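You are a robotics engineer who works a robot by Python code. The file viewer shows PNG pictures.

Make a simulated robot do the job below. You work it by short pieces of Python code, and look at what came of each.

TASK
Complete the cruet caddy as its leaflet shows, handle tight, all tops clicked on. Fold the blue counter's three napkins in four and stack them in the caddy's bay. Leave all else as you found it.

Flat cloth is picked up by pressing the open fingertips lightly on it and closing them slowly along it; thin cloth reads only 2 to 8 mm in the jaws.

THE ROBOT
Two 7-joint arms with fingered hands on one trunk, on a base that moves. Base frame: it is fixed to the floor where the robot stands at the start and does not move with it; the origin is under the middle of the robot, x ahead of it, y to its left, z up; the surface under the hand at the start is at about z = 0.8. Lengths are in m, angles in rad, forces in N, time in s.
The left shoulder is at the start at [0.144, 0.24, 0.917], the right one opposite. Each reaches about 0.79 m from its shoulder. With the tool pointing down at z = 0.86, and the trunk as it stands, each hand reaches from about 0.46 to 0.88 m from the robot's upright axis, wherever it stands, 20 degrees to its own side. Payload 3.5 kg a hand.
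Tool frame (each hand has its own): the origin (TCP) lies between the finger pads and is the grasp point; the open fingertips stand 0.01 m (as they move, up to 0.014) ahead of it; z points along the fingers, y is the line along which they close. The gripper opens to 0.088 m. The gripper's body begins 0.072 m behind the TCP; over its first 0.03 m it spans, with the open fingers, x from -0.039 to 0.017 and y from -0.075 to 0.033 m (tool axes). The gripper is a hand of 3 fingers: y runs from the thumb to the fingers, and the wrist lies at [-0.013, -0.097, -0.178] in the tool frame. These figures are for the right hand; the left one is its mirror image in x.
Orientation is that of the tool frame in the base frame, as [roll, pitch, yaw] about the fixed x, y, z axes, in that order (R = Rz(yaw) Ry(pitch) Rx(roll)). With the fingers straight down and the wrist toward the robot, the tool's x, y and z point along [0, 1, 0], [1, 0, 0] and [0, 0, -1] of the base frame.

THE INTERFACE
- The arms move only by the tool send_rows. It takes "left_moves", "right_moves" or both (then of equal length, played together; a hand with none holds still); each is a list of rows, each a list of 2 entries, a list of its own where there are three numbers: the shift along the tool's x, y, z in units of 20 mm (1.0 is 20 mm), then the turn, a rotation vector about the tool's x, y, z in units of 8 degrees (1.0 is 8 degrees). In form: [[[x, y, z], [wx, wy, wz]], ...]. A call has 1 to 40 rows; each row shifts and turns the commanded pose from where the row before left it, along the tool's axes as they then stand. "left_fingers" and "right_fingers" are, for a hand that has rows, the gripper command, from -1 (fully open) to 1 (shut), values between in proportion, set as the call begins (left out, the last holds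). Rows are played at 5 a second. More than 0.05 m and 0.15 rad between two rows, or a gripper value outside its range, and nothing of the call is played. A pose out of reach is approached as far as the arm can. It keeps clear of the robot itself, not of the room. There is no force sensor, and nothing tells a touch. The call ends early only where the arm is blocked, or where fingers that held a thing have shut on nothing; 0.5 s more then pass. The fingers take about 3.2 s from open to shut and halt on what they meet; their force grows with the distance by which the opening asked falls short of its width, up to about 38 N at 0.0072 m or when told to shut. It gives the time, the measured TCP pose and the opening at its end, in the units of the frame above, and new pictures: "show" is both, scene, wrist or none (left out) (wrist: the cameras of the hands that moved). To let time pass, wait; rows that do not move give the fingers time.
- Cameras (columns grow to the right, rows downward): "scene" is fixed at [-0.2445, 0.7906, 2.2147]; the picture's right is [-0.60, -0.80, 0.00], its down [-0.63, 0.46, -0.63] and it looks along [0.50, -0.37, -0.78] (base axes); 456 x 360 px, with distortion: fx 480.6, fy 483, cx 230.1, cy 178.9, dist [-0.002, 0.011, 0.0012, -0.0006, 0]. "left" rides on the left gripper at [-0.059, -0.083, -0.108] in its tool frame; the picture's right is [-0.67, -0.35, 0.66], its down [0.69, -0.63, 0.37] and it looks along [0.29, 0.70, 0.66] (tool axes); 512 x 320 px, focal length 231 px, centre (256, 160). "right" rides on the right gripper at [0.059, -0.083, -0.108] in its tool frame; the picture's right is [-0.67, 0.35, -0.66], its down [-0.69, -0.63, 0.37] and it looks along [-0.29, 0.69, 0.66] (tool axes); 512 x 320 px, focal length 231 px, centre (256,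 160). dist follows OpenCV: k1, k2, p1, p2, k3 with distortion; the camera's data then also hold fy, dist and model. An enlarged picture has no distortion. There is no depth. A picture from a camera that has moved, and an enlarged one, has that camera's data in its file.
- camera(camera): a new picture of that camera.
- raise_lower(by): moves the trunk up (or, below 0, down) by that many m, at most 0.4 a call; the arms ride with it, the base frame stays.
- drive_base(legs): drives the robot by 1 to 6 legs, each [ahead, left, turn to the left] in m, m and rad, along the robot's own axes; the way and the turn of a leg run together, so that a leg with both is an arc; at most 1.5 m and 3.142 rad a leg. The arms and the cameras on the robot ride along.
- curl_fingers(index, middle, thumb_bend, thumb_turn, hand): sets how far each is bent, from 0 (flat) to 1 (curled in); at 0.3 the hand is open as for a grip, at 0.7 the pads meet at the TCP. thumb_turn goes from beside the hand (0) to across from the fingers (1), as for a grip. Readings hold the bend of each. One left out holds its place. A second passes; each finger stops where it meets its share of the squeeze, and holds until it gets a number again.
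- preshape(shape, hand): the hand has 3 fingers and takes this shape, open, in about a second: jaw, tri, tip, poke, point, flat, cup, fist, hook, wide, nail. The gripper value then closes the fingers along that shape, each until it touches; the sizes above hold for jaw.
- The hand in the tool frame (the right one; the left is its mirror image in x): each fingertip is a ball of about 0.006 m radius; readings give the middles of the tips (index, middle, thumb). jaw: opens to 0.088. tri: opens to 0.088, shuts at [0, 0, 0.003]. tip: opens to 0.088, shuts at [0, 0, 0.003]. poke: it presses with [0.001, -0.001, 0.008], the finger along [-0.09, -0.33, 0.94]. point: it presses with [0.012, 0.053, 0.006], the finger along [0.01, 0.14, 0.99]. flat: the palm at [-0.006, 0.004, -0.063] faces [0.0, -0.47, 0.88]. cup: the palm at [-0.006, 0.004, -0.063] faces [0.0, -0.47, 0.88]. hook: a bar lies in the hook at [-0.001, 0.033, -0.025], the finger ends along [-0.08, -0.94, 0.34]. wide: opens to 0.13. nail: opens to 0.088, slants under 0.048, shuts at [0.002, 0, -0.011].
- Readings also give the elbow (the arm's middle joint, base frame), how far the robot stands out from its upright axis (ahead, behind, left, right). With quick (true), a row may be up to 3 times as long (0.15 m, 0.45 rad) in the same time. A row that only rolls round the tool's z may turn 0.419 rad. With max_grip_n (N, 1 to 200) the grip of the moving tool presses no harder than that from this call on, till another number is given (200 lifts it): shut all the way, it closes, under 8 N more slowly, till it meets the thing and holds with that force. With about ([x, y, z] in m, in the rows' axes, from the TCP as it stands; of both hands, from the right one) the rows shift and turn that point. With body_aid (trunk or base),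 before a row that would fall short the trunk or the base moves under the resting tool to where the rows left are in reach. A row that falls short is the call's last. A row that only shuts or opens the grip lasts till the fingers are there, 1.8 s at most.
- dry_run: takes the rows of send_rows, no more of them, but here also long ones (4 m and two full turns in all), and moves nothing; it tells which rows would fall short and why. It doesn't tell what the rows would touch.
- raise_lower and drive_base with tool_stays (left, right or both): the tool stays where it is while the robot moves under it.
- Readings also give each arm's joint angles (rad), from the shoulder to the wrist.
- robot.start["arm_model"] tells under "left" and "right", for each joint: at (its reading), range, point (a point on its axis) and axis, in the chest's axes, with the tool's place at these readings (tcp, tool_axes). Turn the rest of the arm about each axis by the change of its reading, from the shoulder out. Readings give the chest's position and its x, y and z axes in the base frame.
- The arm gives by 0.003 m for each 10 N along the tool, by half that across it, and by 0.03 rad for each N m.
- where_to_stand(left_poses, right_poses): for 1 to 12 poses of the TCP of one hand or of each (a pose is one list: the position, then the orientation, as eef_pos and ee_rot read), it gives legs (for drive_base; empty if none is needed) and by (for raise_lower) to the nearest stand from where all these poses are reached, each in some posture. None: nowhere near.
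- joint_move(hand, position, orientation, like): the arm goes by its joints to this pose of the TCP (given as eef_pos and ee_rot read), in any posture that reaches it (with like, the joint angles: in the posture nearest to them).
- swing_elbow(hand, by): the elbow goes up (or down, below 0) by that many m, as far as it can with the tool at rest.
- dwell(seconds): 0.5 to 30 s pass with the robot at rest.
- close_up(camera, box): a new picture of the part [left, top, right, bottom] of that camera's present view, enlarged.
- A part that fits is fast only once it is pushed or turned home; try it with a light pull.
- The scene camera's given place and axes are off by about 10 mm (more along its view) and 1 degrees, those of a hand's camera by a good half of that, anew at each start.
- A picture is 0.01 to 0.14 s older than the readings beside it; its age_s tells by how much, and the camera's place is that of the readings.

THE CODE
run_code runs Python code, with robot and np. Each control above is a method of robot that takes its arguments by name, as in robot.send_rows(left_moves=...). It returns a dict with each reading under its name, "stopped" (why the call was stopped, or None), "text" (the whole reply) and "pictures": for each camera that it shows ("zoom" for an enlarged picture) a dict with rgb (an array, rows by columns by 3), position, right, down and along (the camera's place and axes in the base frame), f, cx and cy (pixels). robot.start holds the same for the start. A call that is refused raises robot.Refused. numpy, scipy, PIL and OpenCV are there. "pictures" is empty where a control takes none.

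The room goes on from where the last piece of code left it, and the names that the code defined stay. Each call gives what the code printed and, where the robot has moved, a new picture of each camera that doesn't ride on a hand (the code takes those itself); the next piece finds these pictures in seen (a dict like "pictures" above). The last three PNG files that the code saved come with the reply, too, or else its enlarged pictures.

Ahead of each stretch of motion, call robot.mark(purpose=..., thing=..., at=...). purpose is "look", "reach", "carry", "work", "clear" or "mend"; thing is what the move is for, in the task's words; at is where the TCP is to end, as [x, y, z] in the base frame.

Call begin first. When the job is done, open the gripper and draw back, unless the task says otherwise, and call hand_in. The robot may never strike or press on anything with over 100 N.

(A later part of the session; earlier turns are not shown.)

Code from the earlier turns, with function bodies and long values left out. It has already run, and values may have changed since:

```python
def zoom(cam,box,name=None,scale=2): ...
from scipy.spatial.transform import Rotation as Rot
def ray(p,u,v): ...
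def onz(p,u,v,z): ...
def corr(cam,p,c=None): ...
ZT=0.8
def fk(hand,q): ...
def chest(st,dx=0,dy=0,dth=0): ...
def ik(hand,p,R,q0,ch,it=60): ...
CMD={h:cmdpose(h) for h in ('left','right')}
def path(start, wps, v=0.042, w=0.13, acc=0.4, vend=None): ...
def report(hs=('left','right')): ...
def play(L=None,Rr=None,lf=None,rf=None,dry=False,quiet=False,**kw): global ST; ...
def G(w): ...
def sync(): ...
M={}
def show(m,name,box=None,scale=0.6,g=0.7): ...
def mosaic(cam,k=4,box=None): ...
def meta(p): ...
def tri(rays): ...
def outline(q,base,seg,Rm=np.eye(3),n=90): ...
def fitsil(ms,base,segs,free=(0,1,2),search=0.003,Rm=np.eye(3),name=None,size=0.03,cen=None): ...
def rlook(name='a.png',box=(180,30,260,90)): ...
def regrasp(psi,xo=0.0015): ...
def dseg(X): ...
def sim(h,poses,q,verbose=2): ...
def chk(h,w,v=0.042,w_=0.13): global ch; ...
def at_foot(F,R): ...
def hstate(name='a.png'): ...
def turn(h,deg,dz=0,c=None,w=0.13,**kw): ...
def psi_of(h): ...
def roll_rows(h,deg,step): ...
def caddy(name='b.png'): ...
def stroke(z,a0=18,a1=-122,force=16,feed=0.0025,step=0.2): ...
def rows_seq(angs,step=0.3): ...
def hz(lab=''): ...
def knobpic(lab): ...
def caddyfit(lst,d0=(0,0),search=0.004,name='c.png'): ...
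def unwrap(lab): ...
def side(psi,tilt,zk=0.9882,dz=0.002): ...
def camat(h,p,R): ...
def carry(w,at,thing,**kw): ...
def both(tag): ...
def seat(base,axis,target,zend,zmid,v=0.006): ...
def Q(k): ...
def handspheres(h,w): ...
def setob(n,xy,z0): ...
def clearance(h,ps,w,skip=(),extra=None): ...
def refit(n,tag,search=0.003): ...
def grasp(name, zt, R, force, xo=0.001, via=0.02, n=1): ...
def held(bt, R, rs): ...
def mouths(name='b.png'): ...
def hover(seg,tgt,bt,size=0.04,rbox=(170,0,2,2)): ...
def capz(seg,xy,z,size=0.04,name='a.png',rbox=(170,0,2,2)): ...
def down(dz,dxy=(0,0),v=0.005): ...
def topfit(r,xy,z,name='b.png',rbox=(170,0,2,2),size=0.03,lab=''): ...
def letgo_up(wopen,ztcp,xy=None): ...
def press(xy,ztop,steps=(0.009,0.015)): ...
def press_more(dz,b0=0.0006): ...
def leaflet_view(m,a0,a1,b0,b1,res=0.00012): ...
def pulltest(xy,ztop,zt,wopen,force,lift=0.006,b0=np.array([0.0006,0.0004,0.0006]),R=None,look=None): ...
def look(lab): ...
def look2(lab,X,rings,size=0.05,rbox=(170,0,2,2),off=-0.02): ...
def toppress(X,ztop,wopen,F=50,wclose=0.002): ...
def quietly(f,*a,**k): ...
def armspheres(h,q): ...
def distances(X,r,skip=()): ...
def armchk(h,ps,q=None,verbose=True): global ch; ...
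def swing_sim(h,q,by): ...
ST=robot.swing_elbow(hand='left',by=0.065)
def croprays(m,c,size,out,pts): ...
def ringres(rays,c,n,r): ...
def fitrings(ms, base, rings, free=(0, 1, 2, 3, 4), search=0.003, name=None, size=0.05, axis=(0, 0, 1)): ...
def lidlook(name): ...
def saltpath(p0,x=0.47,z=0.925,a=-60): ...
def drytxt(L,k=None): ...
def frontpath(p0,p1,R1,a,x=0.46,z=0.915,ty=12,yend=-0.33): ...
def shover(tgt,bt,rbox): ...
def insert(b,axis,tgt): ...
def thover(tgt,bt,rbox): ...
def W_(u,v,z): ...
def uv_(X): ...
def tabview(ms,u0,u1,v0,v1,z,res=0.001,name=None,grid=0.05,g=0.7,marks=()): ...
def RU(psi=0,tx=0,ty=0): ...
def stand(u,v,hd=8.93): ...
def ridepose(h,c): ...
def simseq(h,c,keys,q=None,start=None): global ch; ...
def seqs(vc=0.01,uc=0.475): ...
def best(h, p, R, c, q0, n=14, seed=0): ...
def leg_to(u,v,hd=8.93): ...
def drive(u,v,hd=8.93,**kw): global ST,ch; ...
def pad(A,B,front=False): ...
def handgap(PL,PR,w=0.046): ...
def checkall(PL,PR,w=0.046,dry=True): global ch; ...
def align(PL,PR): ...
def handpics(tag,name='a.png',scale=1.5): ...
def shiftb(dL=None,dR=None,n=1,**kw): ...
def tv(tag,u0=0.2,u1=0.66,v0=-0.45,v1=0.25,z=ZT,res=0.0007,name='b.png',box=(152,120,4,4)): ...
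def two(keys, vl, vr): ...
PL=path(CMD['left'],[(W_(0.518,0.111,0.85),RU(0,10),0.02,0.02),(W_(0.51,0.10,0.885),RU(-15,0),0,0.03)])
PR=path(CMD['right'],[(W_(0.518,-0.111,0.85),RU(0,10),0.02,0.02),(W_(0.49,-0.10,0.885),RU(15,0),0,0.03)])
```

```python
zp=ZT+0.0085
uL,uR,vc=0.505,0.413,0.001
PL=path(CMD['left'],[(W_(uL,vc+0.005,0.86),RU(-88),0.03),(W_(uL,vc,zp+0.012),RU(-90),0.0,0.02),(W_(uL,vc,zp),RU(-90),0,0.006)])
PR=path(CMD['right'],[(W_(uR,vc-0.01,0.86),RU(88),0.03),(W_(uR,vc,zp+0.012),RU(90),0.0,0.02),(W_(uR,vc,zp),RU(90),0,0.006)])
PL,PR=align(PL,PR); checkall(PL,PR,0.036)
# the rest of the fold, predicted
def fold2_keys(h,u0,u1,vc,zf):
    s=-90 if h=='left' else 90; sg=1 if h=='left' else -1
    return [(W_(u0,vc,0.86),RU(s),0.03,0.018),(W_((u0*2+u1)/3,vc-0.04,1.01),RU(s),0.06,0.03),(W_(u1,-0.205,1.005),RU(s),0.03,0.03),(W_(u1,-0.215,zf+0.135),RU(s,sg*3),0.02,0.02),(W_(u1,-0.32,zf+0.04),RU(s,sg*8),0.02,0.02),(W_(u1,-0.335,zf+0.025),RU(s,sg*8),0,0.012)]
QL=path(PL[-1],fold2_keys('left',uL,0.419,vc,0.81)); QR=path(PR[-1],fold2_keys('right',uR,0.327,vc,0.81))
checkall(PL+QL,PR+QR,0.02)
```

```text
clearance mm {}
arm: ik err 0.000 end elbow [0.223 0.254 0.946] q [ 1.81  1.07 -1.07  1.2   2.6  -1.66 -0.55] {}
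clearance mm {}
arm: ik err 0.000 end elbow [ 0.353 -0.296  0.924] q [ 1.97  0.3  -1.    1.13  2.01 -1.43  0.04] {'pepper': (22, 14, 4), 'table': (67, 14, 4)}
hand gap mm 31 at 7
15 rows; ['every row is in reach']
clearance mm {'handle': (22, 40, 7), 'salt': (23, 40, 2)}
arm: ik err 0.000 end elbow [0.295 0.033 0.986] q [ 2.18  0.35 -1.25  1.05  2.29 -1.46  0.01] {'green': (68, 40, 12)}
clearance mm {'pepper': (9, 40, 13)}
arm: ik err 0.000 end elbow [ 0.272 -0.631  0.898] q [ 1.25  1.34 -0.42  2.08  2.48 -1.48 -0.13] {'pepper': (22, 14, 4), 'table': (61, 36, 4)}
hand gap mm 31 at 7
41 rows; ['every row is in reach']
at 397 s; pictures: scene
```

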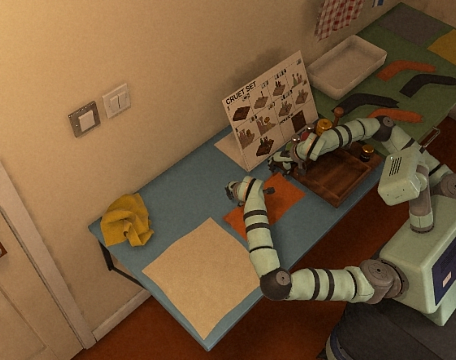

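```python
def swing_sim(h,q,by,c=None):
    c=chest(ST) if c is None else c
    q=np.array(q,float); x0,R0,pts,axs=fk(h,q); p=c[0]+c[1]@x0; R=c[1]@R0; z0=(c[0]+c[1]@pts[3])[2]
    for k in range(200):
        x,Rx,pts,axs=fk(h,q); J=np.r_[np.cross(axs,x-pts).T,axs.T]; n=np.linalg.svd(J)[2][-1]
        zf=lambda qq:(c[0]+c[1]@fk(h,qq)[2][3])[2]
        if (zf(q+0.01*n)-zf(q))*by<0: n=-n
        q,_,el=ik(h,p,R,q+0.02*n,c)
        if (el[2]-z0-by)*by>=0: break
    return q,el
ch=chest(ST)
for by in (0.03,0.05,0.07):
    q,el=swing_sim('right',ST['right_joint angles'],by); print(by,el.round(3),q.round(2))
    q1,_,_=armchk('right',PR,q); armchk('right',QR,q1)
```

```text
0.03 [ 0.343 -0.355  1.062] [ 2.4   0.6  -1.52  1.38  1.83 -1.44  1.54]
arm: ik err 0.000 end elbow [ 0.355 -0.301  0.945] q [ 2.04  0.34 -1.13  1.13  2.11 -1.32 -0.01] {'pepper': (31, 14, 4)}
arm: ik err 0.000 end elbow [ 0.263 -0.64   0.941] q [ 1.41  1.48 -0.67  2.09  2.53 -1.3  -0.29] {'pepper': (37, 0, 4)}
0.05 [ 0.333 -0.352  1.082] [ 2.48  0.6  -1.65  1.38  1.89 -1.33  1.51]
arm: ik err 0.000 end elbow [ 0.355 -0.303  0.958] q [ 2.08  0.36 -1.22  1.13  2.17 -1.26 -0.04] {'pepper': (40, 14, 4)}
arm: ik err 0.000 end elbow [ 0.259 -0.642  0.961] q [ 1.53  1.53 -0.83  2.09  2.56 -1.23 -0.37] {'pepper': (46, 0, 4)}
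0.07 [ 0.321 -0.347  1.1  ] [ 2.57  0.59 -1.78  1.38  1.95 -1.22  1.47]
arm: ik err 0.000 end elbow [ 0.354 -0.304  0.969] q [ 2.13  0.37 -1.29  1.13  2.23 -1.2  -0.07] {'pepper': (49, 14, 4)}
arm: ik err 0.000 end elbow [ 0.256 -0.642  0.976] q [ 1.65  1.57 -0.97  2.1   2.59 -1.17 -0.42] {'pepper': (55, 0, 4)}
at 397 s; pictures: none, as the robot has not moved
```

```python
robot.mark(purpose='reach',thing='orange napkin, second fold',at=[float(a) for a in W_(uL,vc,zp)])
ST=robot.swing_elbow(hand='right',by=0.06); sync(); report(['right'])
PL=path(CMD['left'],[(W_(uL,vc+0.005,0.86),RU(-88),0.03),(W_(uL,vc,zp+0.012),RU(-90),0.0,0.02),(W_(uL,vc,zp),RU(-90),0,0.006)])
PR=path(CMD['right'],[(W_(uR,vc-0.01,0.86),RU(88),0.03),(W_(uR,vc,zp+0.012),RU(90),0.0,0.02),(W_(uR,vc,zp),RU(90),0,0.006)])
PL,PR=align(PL,PR)
if checkall(PL,PR,0.036):
    play(PL,PR,lf=G(0.036),rf=G(0.036))
    print(ST['left_fingertips'],ST['right_fingertips'])
    handpics('O8'); M['O8']=mosaic('scene',6,(190,130,2,2)); show(M['O8'],'b.png',scale=1)
```

```text
t 397.6 stopped None
right [ 0.4997 -0.0223  0.885 ] psi 23.8 w 0.0321 meas-cmd [-0.2  0.6  0.5] [ 0.07 -0.1  -0.15] q [2.491, 0.599, -1.669, 1.375, 1.897, -1.316, 1.501] el [0.33, -0.351, 1.085]
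clearance mm {}
arm: ik err 0.000 end elbow [0.223 0.254 0.944] q [ 1.8   1.06 -1.06  1.19  2.59 -1.67 -0.54] {}
clearance mm {}
arm: ik err 0.000 end elbow [ 0.354 -0.303  0.96 ] q [ 2.09  0.36 -1.23  1.13  2.18 -1.25 -0.05] {'pepper': (42, 14, 4)}
hand gap mm 31 at 7
15 rows; ['every row is in reach']
t 401.0 stopped None
left [0.4982 0.079  0.8113] psi -81.0 w 0.0356 meas-cmd [-0.5 -0.4  1.2] [-0.19 -0.15  0.07] q [1.812, 1.084, -1.066, 1.229, 2.597, -1.653, -0.532] el [0.218, 0.257, 0.949]
right [0.4078 0.0651 0.8106] psi 98.9 w 0.0359 meas-cmd [-0.   0.   0.5] [ 0.04 -0.11 -0.02] q [2.084, 0.368, -1.21, 1.162, 2.152, -1.258, -0.017] el [0.354, -0.306, 0.96]
[[-0.0045, 0.0242, 0.003], [0.0087, 0.0246, 0.003], [-0.0002, -0.0235, 0.0015]] [[0.0049, 0.0245, 0.003], [-0.009, 0.0232, 0.003], [-0.0002, -0.024, 0.002]]
at 401 s; pictures: scene, a.png, b.png
```

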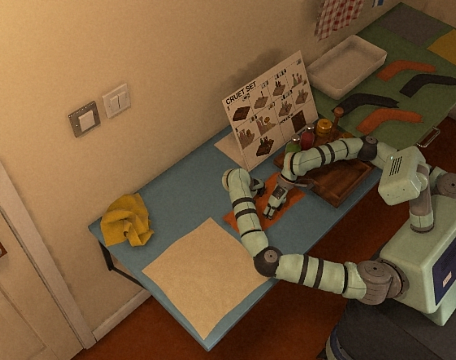

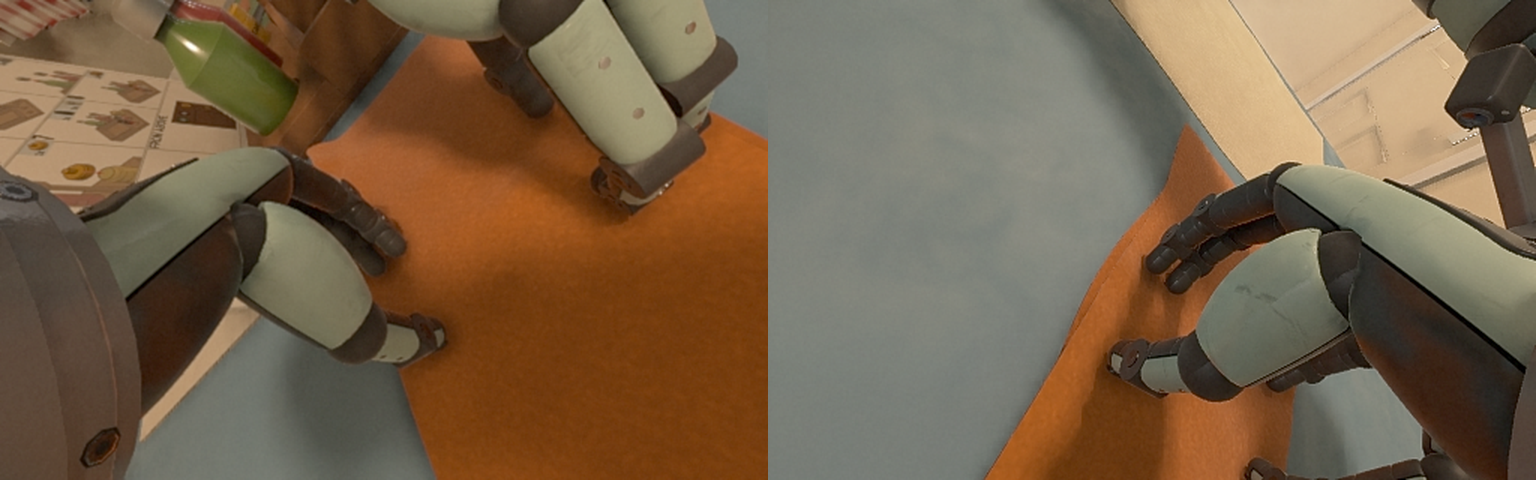

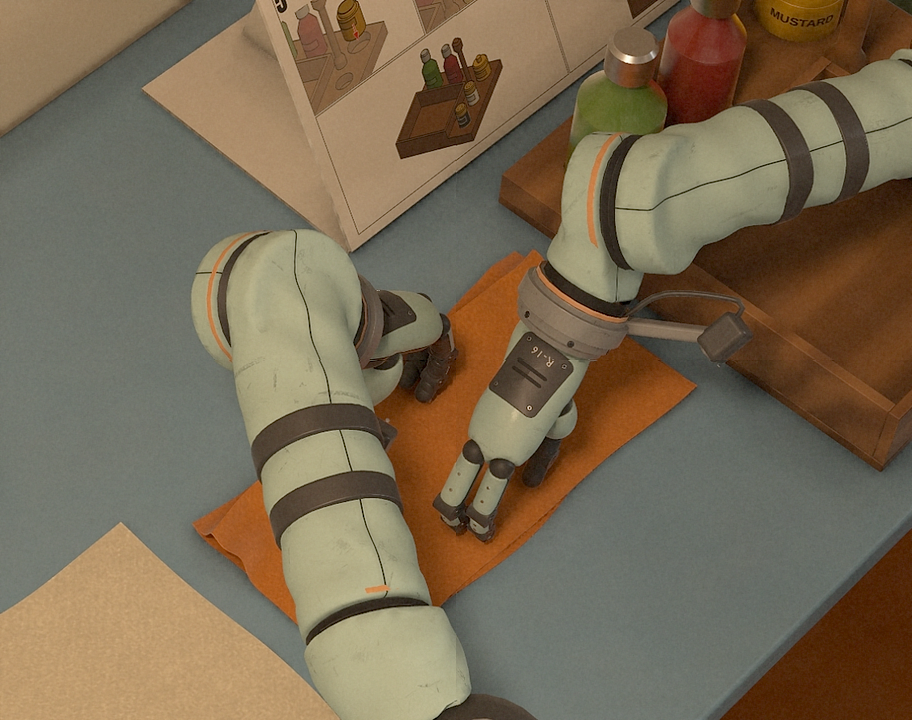

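```python
robot.mark(purpose='work',thing='orange napkin, second fold',at=[float(a) for a in W_(0.47,-0.03,1.0)])
shiftb([0,0,-0.0012],[0,0,-0.0017])
play([CMD['left']],[CMD['right']],lf=1,rf=1,max_grip_n=15)
print(ST['left_fingertips'],ST['right_fingertips'])
handpics('O9'); tv('O9',0.3,0.62,-0.22,0.22,z=ZT+0.004,res=0.0005,name='b.png')
```

```text
t 401.6 stopped None
left [0.4985 0.079  0.811 ] psi -81.1 w 0.0359 meas-cmd [-0.2 -0.4  2.1] [-0.19 -0.15 -0.05] q [1.81, 1.08, -1.065, 1.223, 2.597, -1.653, -0.536] el [0.219, 0.257, 0.948]
right [0.4074 0.0652 0.8108] psi 98.9 w 0.0352 meas-cmd [-0.4  0.1  2.4] [ 0.05 -0.17 -0.02] q [2.082, 0.367, -1.21, 1.161, 2.152, -1.258, -0.017] el [0.354, -0.306, 0.96]
t 404.6 stopped None
left [0.4979 0.0794 0.8116] psi -81.0 w 0.0 meas-cmd [-0.8  0.   2.7] [-0.07 -0.13  0.07] q [1.812, 1.084, -1.065, 1.227, 2.597, -1.653, -0.532] el [0.218, 0.257, 0.949]
right [0.4077 0.0653 0.8111] psi 98.9 w 0.0 meas-cmd [-0.1  0.2  2.7] [ 0.12 -0.16 -0.02] q [2.084, 0.367, -1.208, 1.159, 2.152, -1.258, -0.019] el [0.354, -0.306, 0.96]
[[-0.0059, 0.0033, 0.0044], [0.0096, 0.002, 0.0032], [-0.0024, -0.009, 0.0033]] [[0.005, -0.003, 0.0013], [-0.0104, 0.0035, 0.0031], [-0.0022, -0.0034, 0.0023]]
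at 405 s; pictures: scene, a.png, b.png
```

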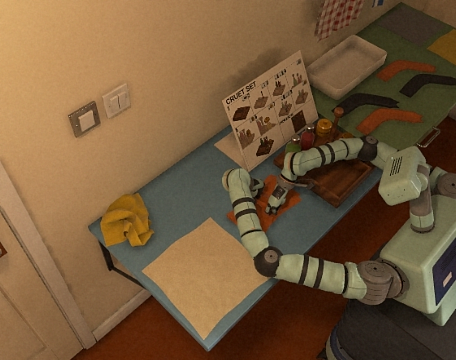

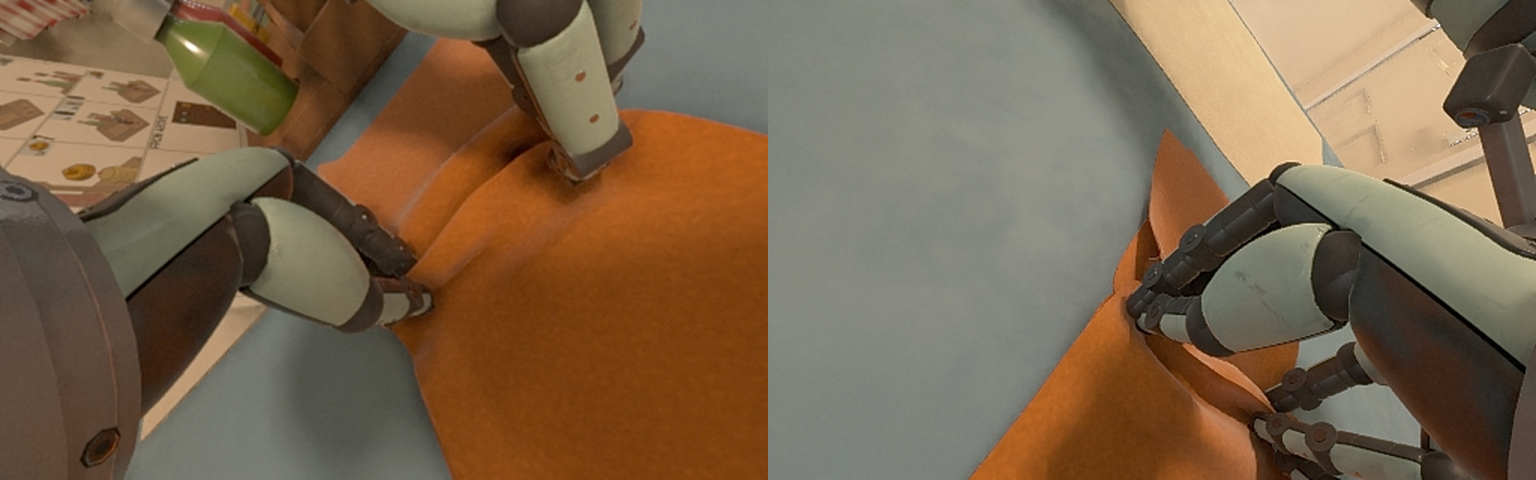

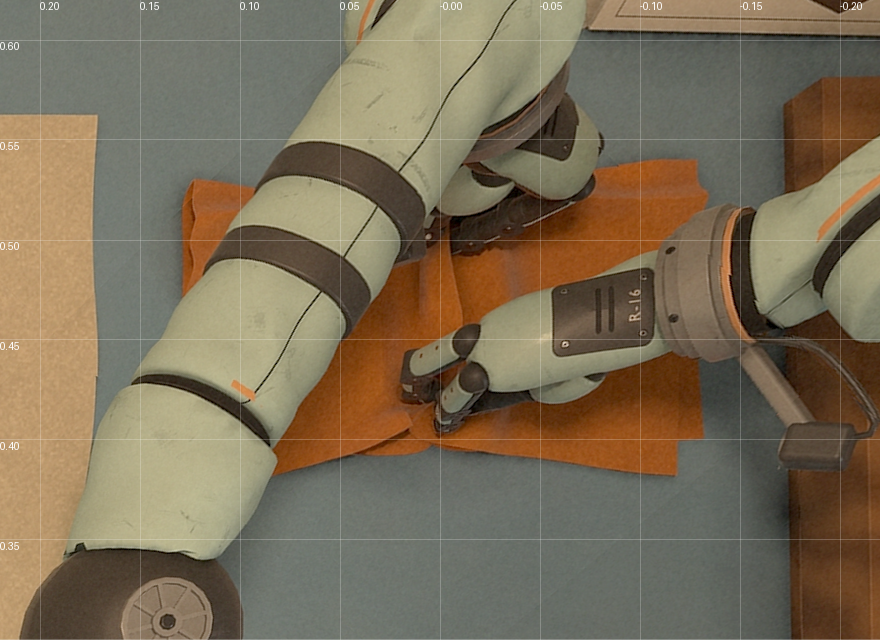

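```python
PL=path(CMD['left'],[(W_(uL,vc,0.875),RU(-90),0,0.018)]); PR=path(CMD['right'],[(W_(uR,vc,0.875),RU(90),0,0.018)])
play(PL,PR)
handpics('O10'); M['O10']=mosaic('scene',6,(190,130,2,2)); show(M['O10'],'b.png',scale=1)
```

```text
t 406.7 stopped None
left [0.4984 0.0796 0.8754] psi -81.0 w 0.0 meas-cmd [-0.3  0.2  0.4] [-0.09 -0.01  0.07] q [1.944, 1.082, -1.061, 1.157, 2.697, -1.806, -0.421] el [0.223, 0.248, 0.979]
right [0.4076 0.0651 0.8753] psi 98.9 w 0.0 meas-cmd [-0.2  0.   0.3] [ 0.04 -0.11 -0.02] q [2.208, 0.377, -1.178, 1.094, 2.283, -1.37, 0.016] el [0.347, -0.3, 0.998]
at 407 s; pictures: scene, a.png, b.png
```

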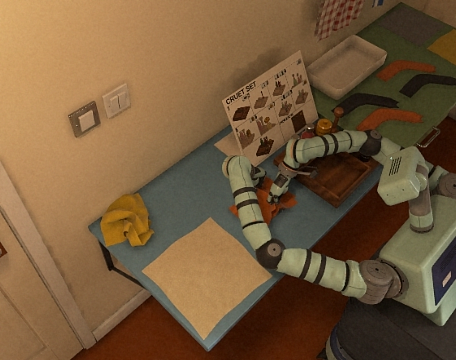

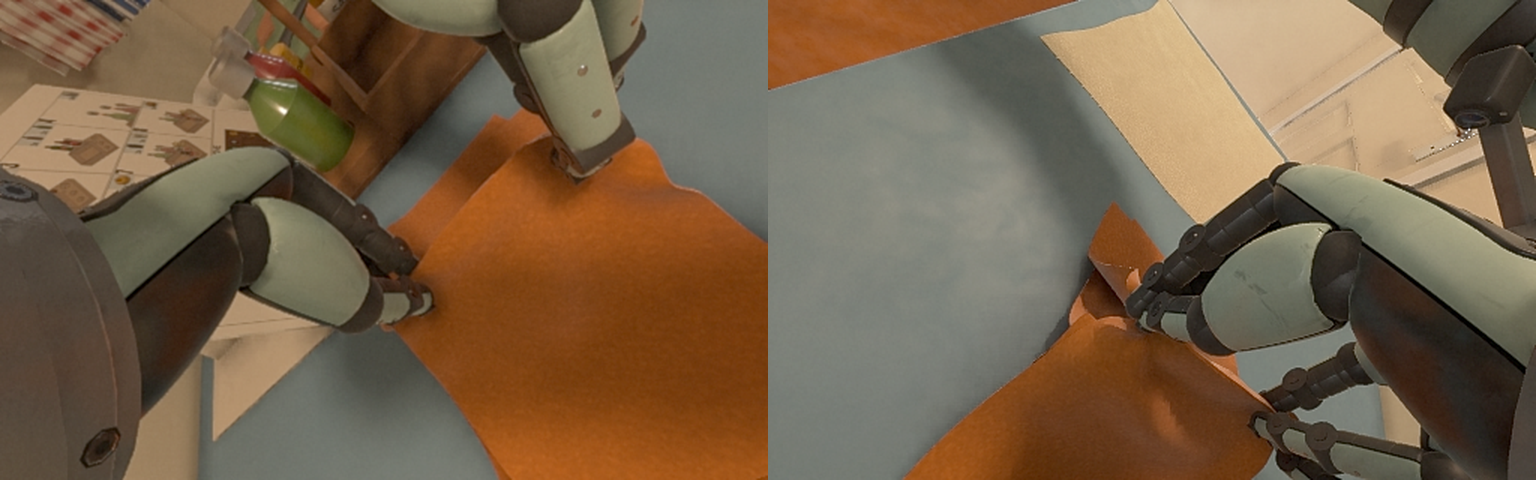

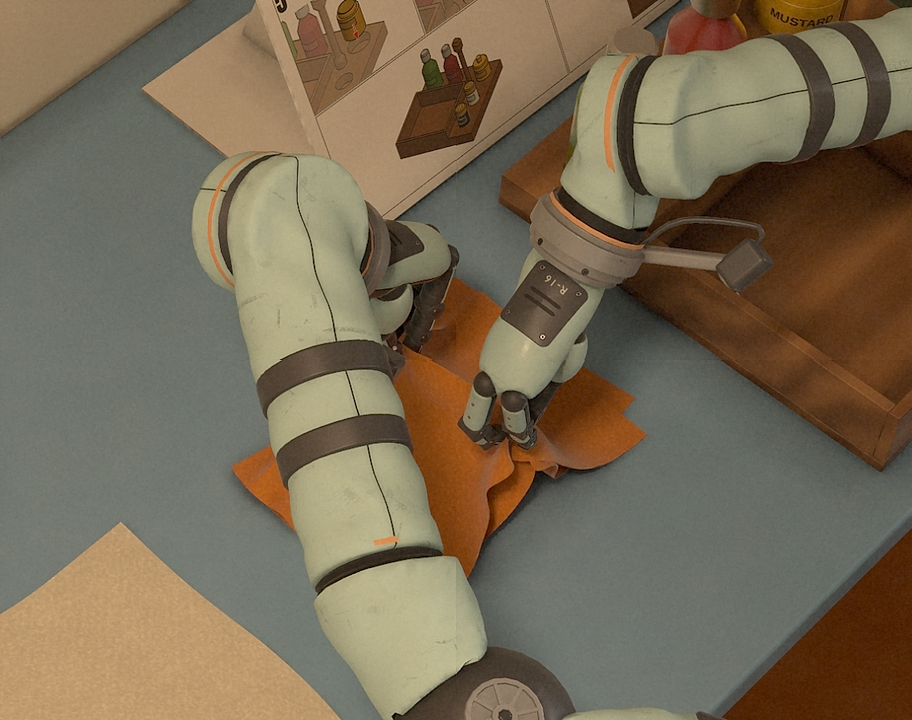

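```python
M['O11r']=mosaic('right',4,(128,100,2,2)); show(M['O11r'],'a.png',scale=1)
z=zoom('scene',(250,180,310,230)); print(z['rgb'].shape); show(z,'b.png',scale=2)
```

```text
(360, 456, 3)
at 407 s; pictures: a.png, b.png
```

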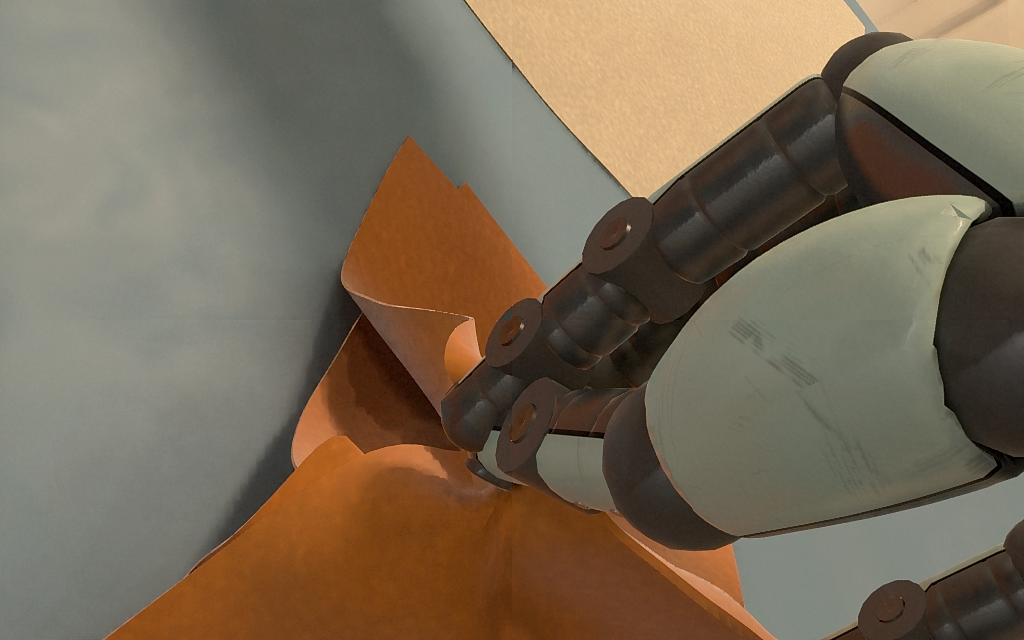

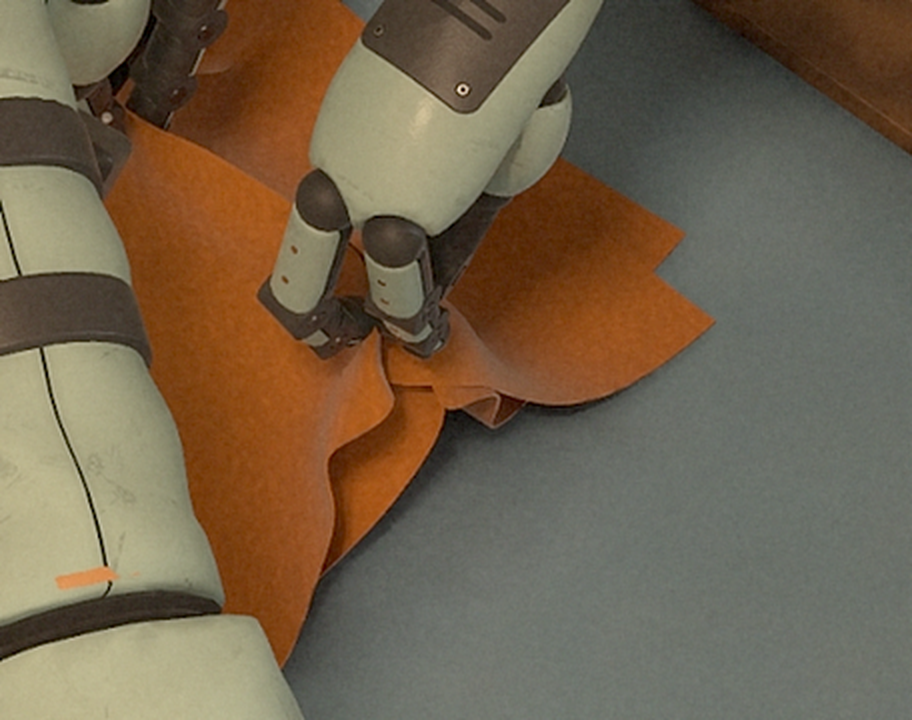

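```python
z=dict(z); z['cam']='scene'; qs=corr('scene',meta(z)); qr=corr('right',meta(M['O11r']))
for s_,r_ in [((445,408),(295,462)),((445,408),(293,445)),((380,510),(358,318)),((420,460),(320,380)),((495,428),(295,462)),((330,455),(342,275)),((392,400),(470,317))]:
    X,e=tri([ray(qs,s_[0]/2,s_[1]/2),ray(qr,*r_)]); print(s_,r_,uv_(X).round(3),np.round(e,4))
```

```text
(445, 408) (295, 462) [ 0.4   -0.009  0.842] [0.0023 0.0023]
(445, 408) (293, 445) [ 0.399 -0.008  0.844] [0.0032 0.0032]
(380, 510) (358, 318) [0.395 0.023 0.84 ] [0.0007 0.0007]
(420, 460) (320, 380) [0.396 0.006 0.841] [0.0017 0.0017]
(495, 428) (295, 462) [ 0.393 -0.012  0.845] [0.0036 0.0036]
(330, 455) (342, 275) [0.398 0.026 0.848] [0.0128 0.0128]
(392, 400) (470, 317) [0.402 0.016 0.871] [0.0007 0.0007]
at 407 s; pictures: none, as the robot has not moved
```

```python
robot.mark(purpose='carry',thing='orange napkin into the bay',at=[float(a) for a in W_(0.419,-0.33,0.84)])
def carry_keys(h,u0,u1,vc,zt=1.005):
    s=-90 if h=='left' else 90
    return [(W_(u0-0.01,vc-0.01,0.97),RU(s),0.05,0.028),(W_((u0+u1*3)/4,-0.13,zt+0.005),RU(s),0.06,0.03),(W_(u1,-0.215,zt),RU(s),0.0,0.022)]
PL=path(CMD['left'],carry_keys('left',uL,0.419,vc)); PR=path(CMD['right'],carry_keys('right',uR,0.327,vc))
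if checkall(PL,PR,0.0):
    play(PL,PR)
    handpics('O12'); M['O12']=mosaic('scene',6,(230,110,2,2)); show(M['O12'],'b.png',scale=1)
```

```text
clearance mm {}
arm: ik err 0.000 end elbow [0.262 0.136 1.062] q [ 2.34  0.75 -1.14  1.19  2.66 -1.69  0.04] {}
clearance mm {}
arm: ik err 0.000 end elbow [ 0.331 -0.507  1.055] q [ 2.26  1.1  -1.01  1.74  2.68 -1.63  0.24] {}
hand gap mm 37 at 7
13 rows; ['every row is in reach']
t 410.5 stopped None
left [ 0.4463 -0.1478  1.0055] psi -81.0 w 0.0 meas-cmd [-1.  -0.4  0.5] [-0.09 -0.01  0.07] q [2.283, 0.726, -1.011, 1.211, 2.592, -1.765, 0.119] el [0.265, 0.134, 1.05]
right [ 0.3562 -0.1618  1.0056] psi 98.9 w 0.0 meas-cmd [-0.2 -0.2  0.6] [-0.23  0.14 -0.01] q [2.278, 1.103, -1.026, 1.745, 2.693, -1.621, 0.246] el [0.326, -0.509, 1.061]
at 411 s; pictures: scene, a.png, b.png
```

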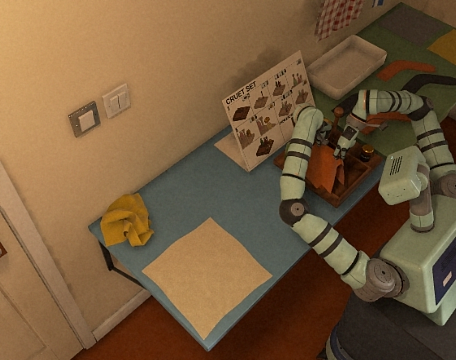

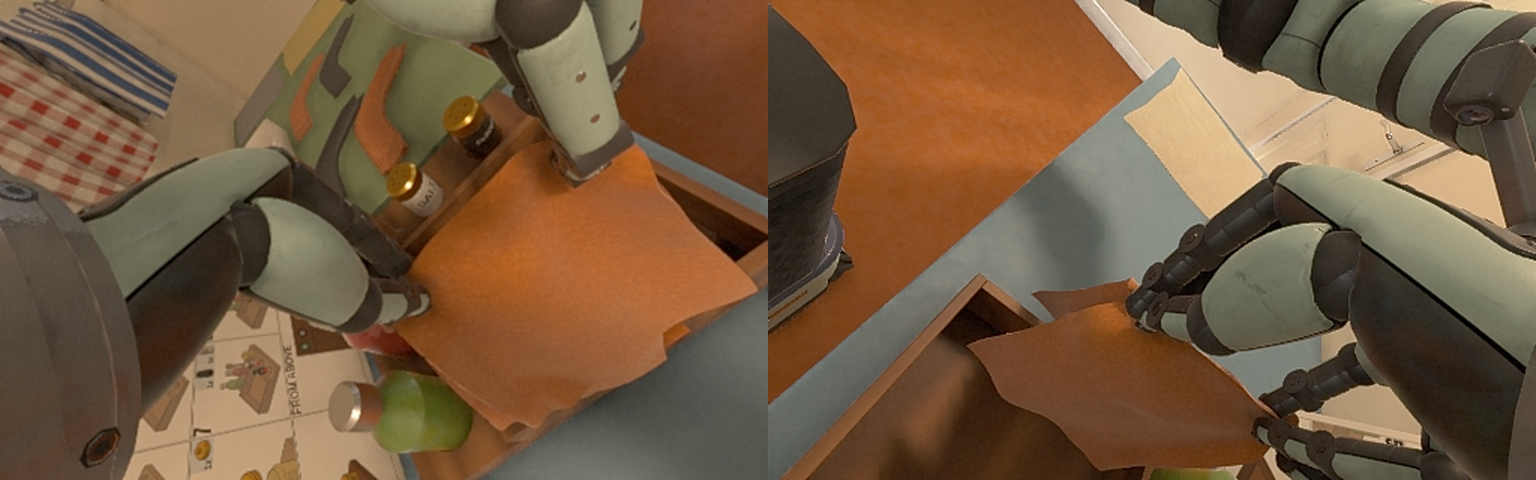

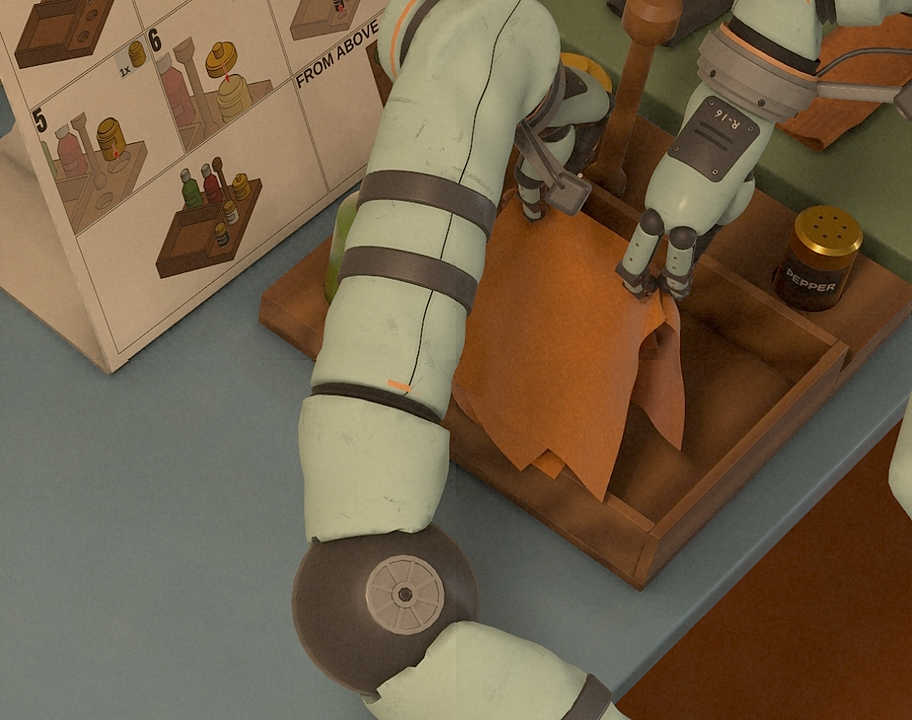

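```python
def T2(*a):
    # (key,x,y,scale)...
    rs=[ray(corr(M[k]['cam'],meta(M[k])),x/s,y/s) for k,x,y,s in a]; X,e=tri(rs); print(uv_(X).round(3),np.round(e,4)); return uv_(X)
T2(('O12',603,500,1),('O12l',756,290,1.5))
T2(('O12',603,500,1),('O12r',1032-768,293,1.5))
T2(('O12',520,470,1),('O12l',665,358,1.5))
T2(('O12',556,478,1),('O12l',690,330,1.5))
T2(('O12',681,449,1),('O12r',968-768,343,1.5))
for k,x,y,s in [('O12l',503,430,1.5),('O12r',1098-768,470,1.5)]:
    for zz in (0.865,0.875): print(k,uv_(onz(corr(M[k]['cam'],meta(M[k])),x/s,y/s,zz)).round(3))
tabview([M['O12']],0.22,0.55,-0.48,-0.1,0.853,0.0005,'a.png',grid=0.025)
```

```text
[ 0.307 -0.168  0.87 ] [0.0005 0.0005]
[ 0.307 -0.171  0.866] [0.0001 0.0001]
[ 0.361 -0.167  0.848] [0.0006 0.0006]
[ 0.34  -0.171  0.856] [0.0004 0.0004]
[ 0.294 -0.227  0.876] [0. 0.]
O12l [ 0.466 -0.179  0.865]
O12l [ 0.462 -0.177  0.875]
O12r [ 0.421 -0.242  0.865]
O12r [ 0.415 -0.244  0.875]
at 411 s; pictures: a.png
```

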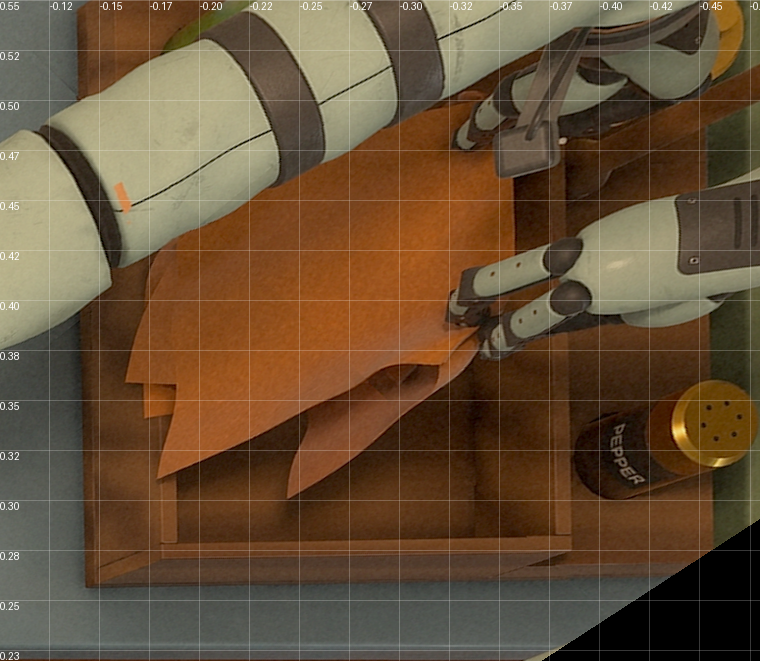

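```python
M['O13l']=mosaic('left',4,(256,80,2,3)); show(M['O13l'],'a.png',scale=0.9)
M['O13r']=mosaic('right',4,(100,160,2,2)); show(M['O13r'],'b.png',scale=1)
z=zoom('scene',(296,140,356,200)); show(z,'c.png',scale=2.2)
```

```text
at 411 s; pictures: a.png, b.png, c.png
```

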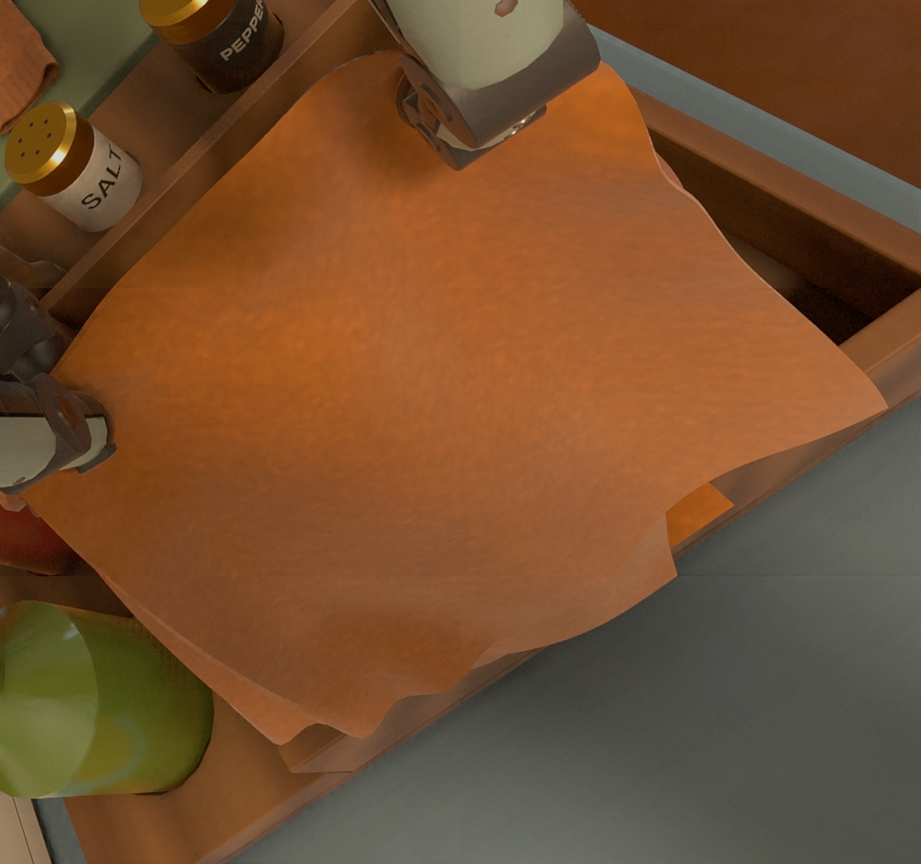

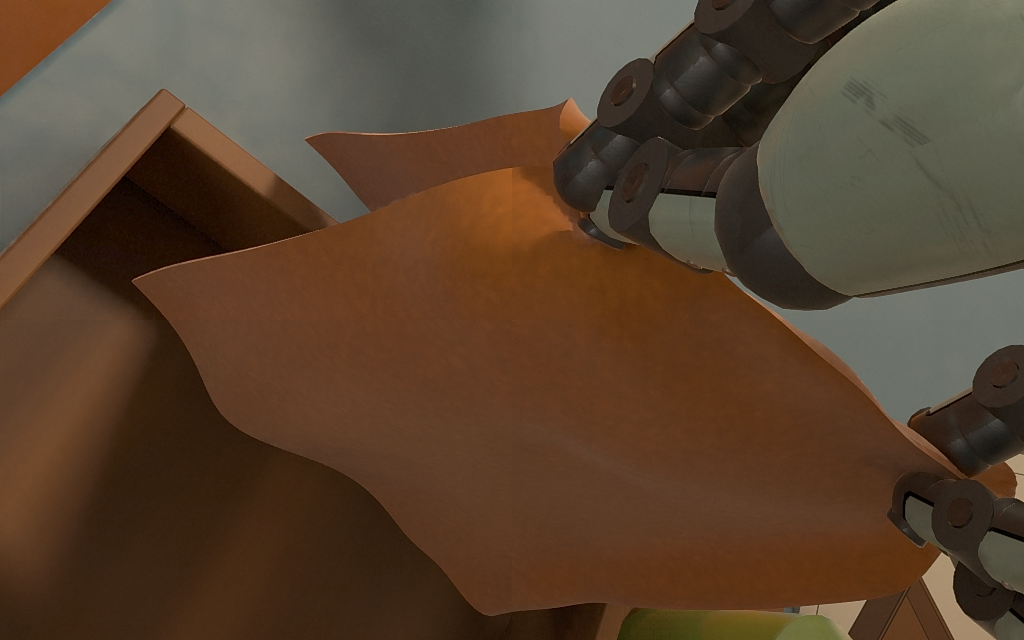

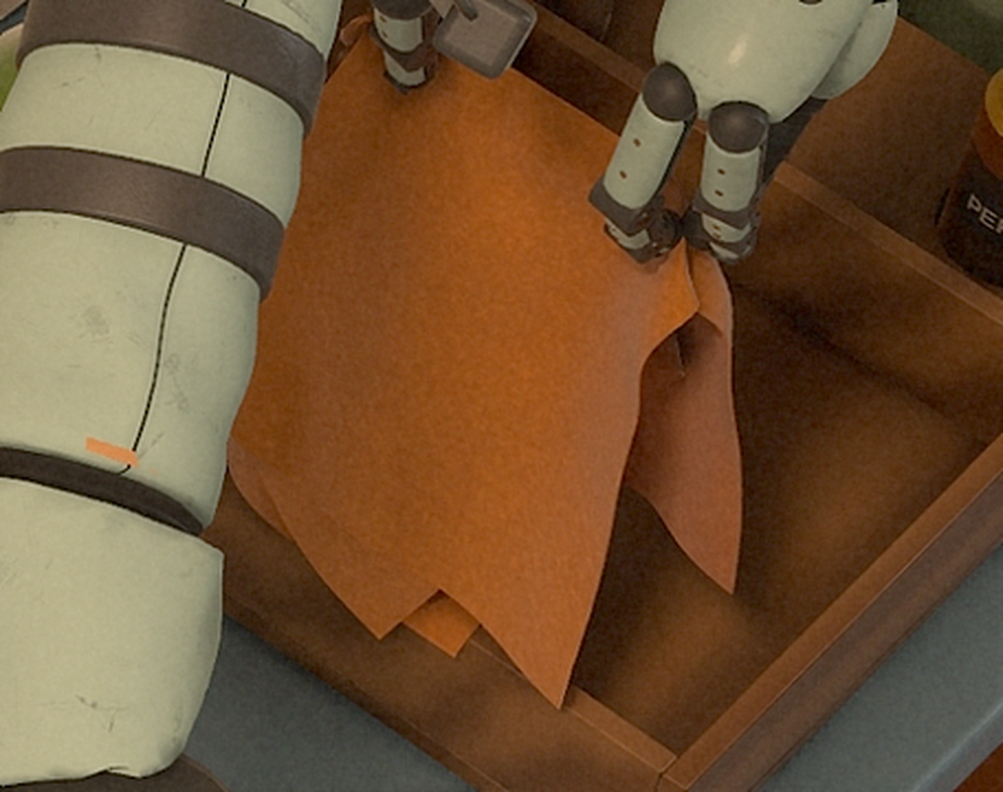

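```python
robot.mark(purpose='mend',thing='orange napkin, inner layer not caught',at=[float(a) for a in W_(0.312,-0.245,0.962)])
PL=path(CMD['left'],[(W_(0.405,-0.243,1.018),RU(-90,0,5),0.02,0.015),(W_(0.39,-0.247,1.012),RU(-90,0,15),0,0.012)])
PR=path(CMD['right'],[(W_(0.314,-0.243,1.01),RU(90,0,-3),0.02,0.015),(W_(0.311,-0.247,0.964),RU(90,0,-12),0,0.012)])
def resample(P,n,start):
    P=[start]+list(P); out=[]
    for t in np.arange(1,n+1)*(len(P)-1)/n:
        i=min(int(t),len(P)-2); s=t-i; A,B=P[i],P[i+1]
        out.append((A[0]+(B[0]-A[0])*s,A[1]@Rot.from_rotvec(Rot.from_matrix(A[1].T@B[1]).as_rotvec()*s).as_matrix()))
    return out
def same(PL,PR):
    n=max(len(PL),len(PR)); return resample(PL,n,CMD['left']),resample(PR,n,CMD['right'])
PL,PR=same(PL,PR); print([round(float(np.linalg.norm(a[0]-b[0])),3) for a,b in zip(PL,PR)])
if checkall(PL,PR,0.0) and handgap(PL,PR,0.04)>0.01:
    play(PL,PR)
    handpics('O14'); z=zoom('scene',(300,135,365,200)); z=dict(z); z['cam']='scene'; M['O14']=z; show(z,'b.png',scale=2.2)
```

```text
[0.092, 0.091, 0.09, 0.09, 0.09, 0.09, 0.091, 0.092]
clearance mm {}
arm: ik err 0.000 end elbow [0.262 0.138 1.058] q [ 2.31  0.75 -1.01  1.48  2.3  -1.57  0.17] {}
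clearance mm {}
arm: ik err 0.000 end elbow [ 0.311 -0.562  1.037] q [ 2.15  1.28 -0.95  2.06  2.45 -1.45  0.19] {}
hand gap mm 19 at 7
8 rows; ['every row is in reach']
hand gap mm 19 at 7
t 413.1 stopped None
left [ 0.4229 -0.1842  1.0124] psi -80.9 w 0.0 meas-cmd [-0.7 -0.7  0.4] [0.05 0.23 0.15] q [2.318, 0.747, -1.002, 1.485, 2.299, -1.581, 0.194] el [0.259, 0.138, 1.061]
right [ 0.3455 -0.1958  0.964 ] psi 99.1 w 0.0 meas-cmd [-0.1 -0.1  0. ] [-0.07 -0.1   0.19] q [2.147, 1.281, -0.939, 2.07, 2.452, -1.456, 0.201] el [0.308, -0.562, 1.039]
at 414 s; pictures: scene, a.png, b.png
```

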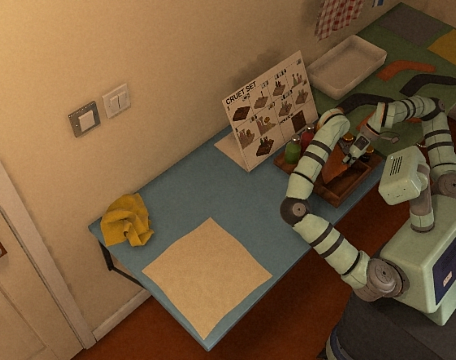

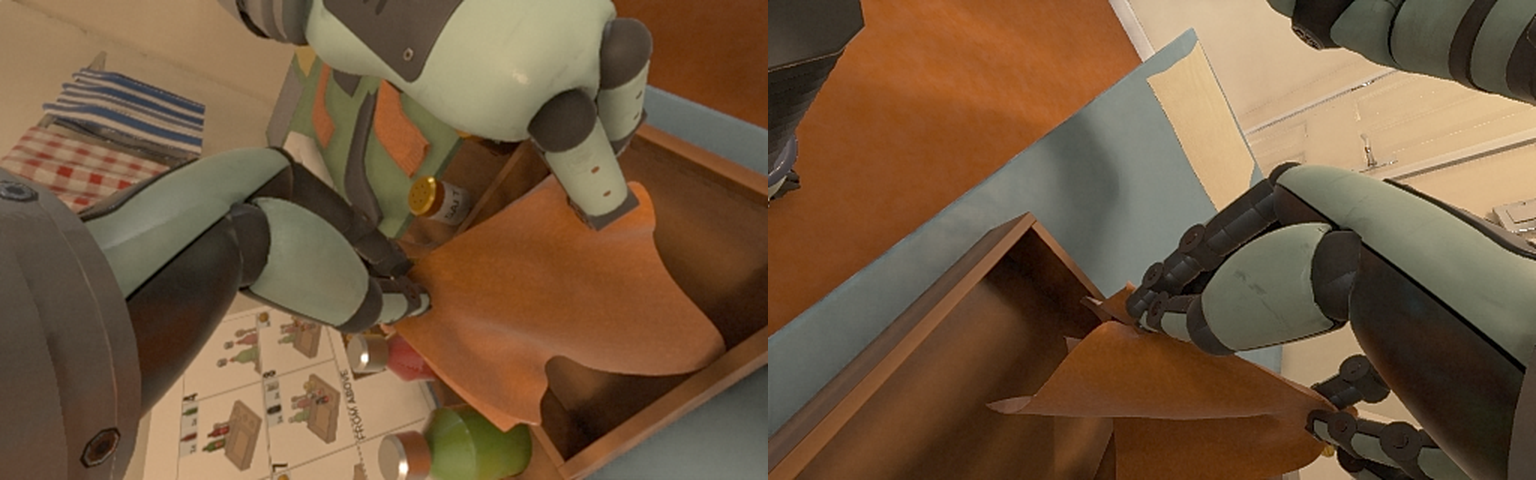

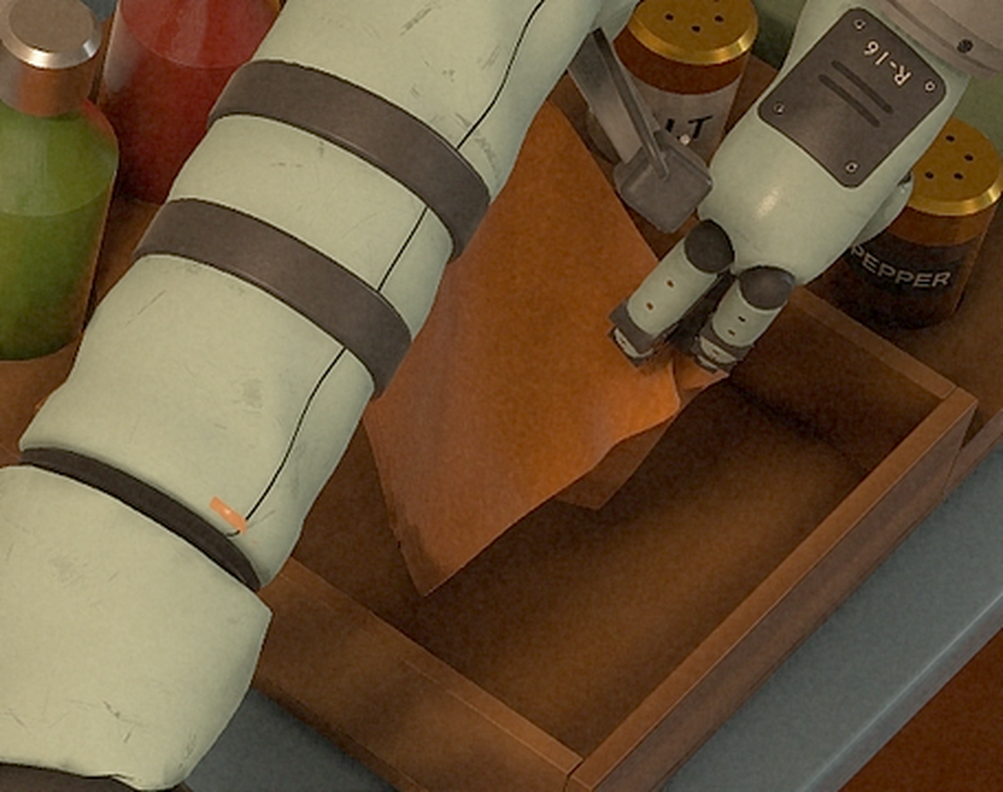

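```python
M['O15l']=mosaic('left',4,(256,80,2,3)); show(M['O15l'],'a.png',scale=0.9,g=0.6)
M['O15r']=mosaic('right',4,(128,160,2,2)); show(M['O15r'],'b.png',scale=1.3,g=0.55)
```

```text
at 415 s; pictures: a.png, b.png
```

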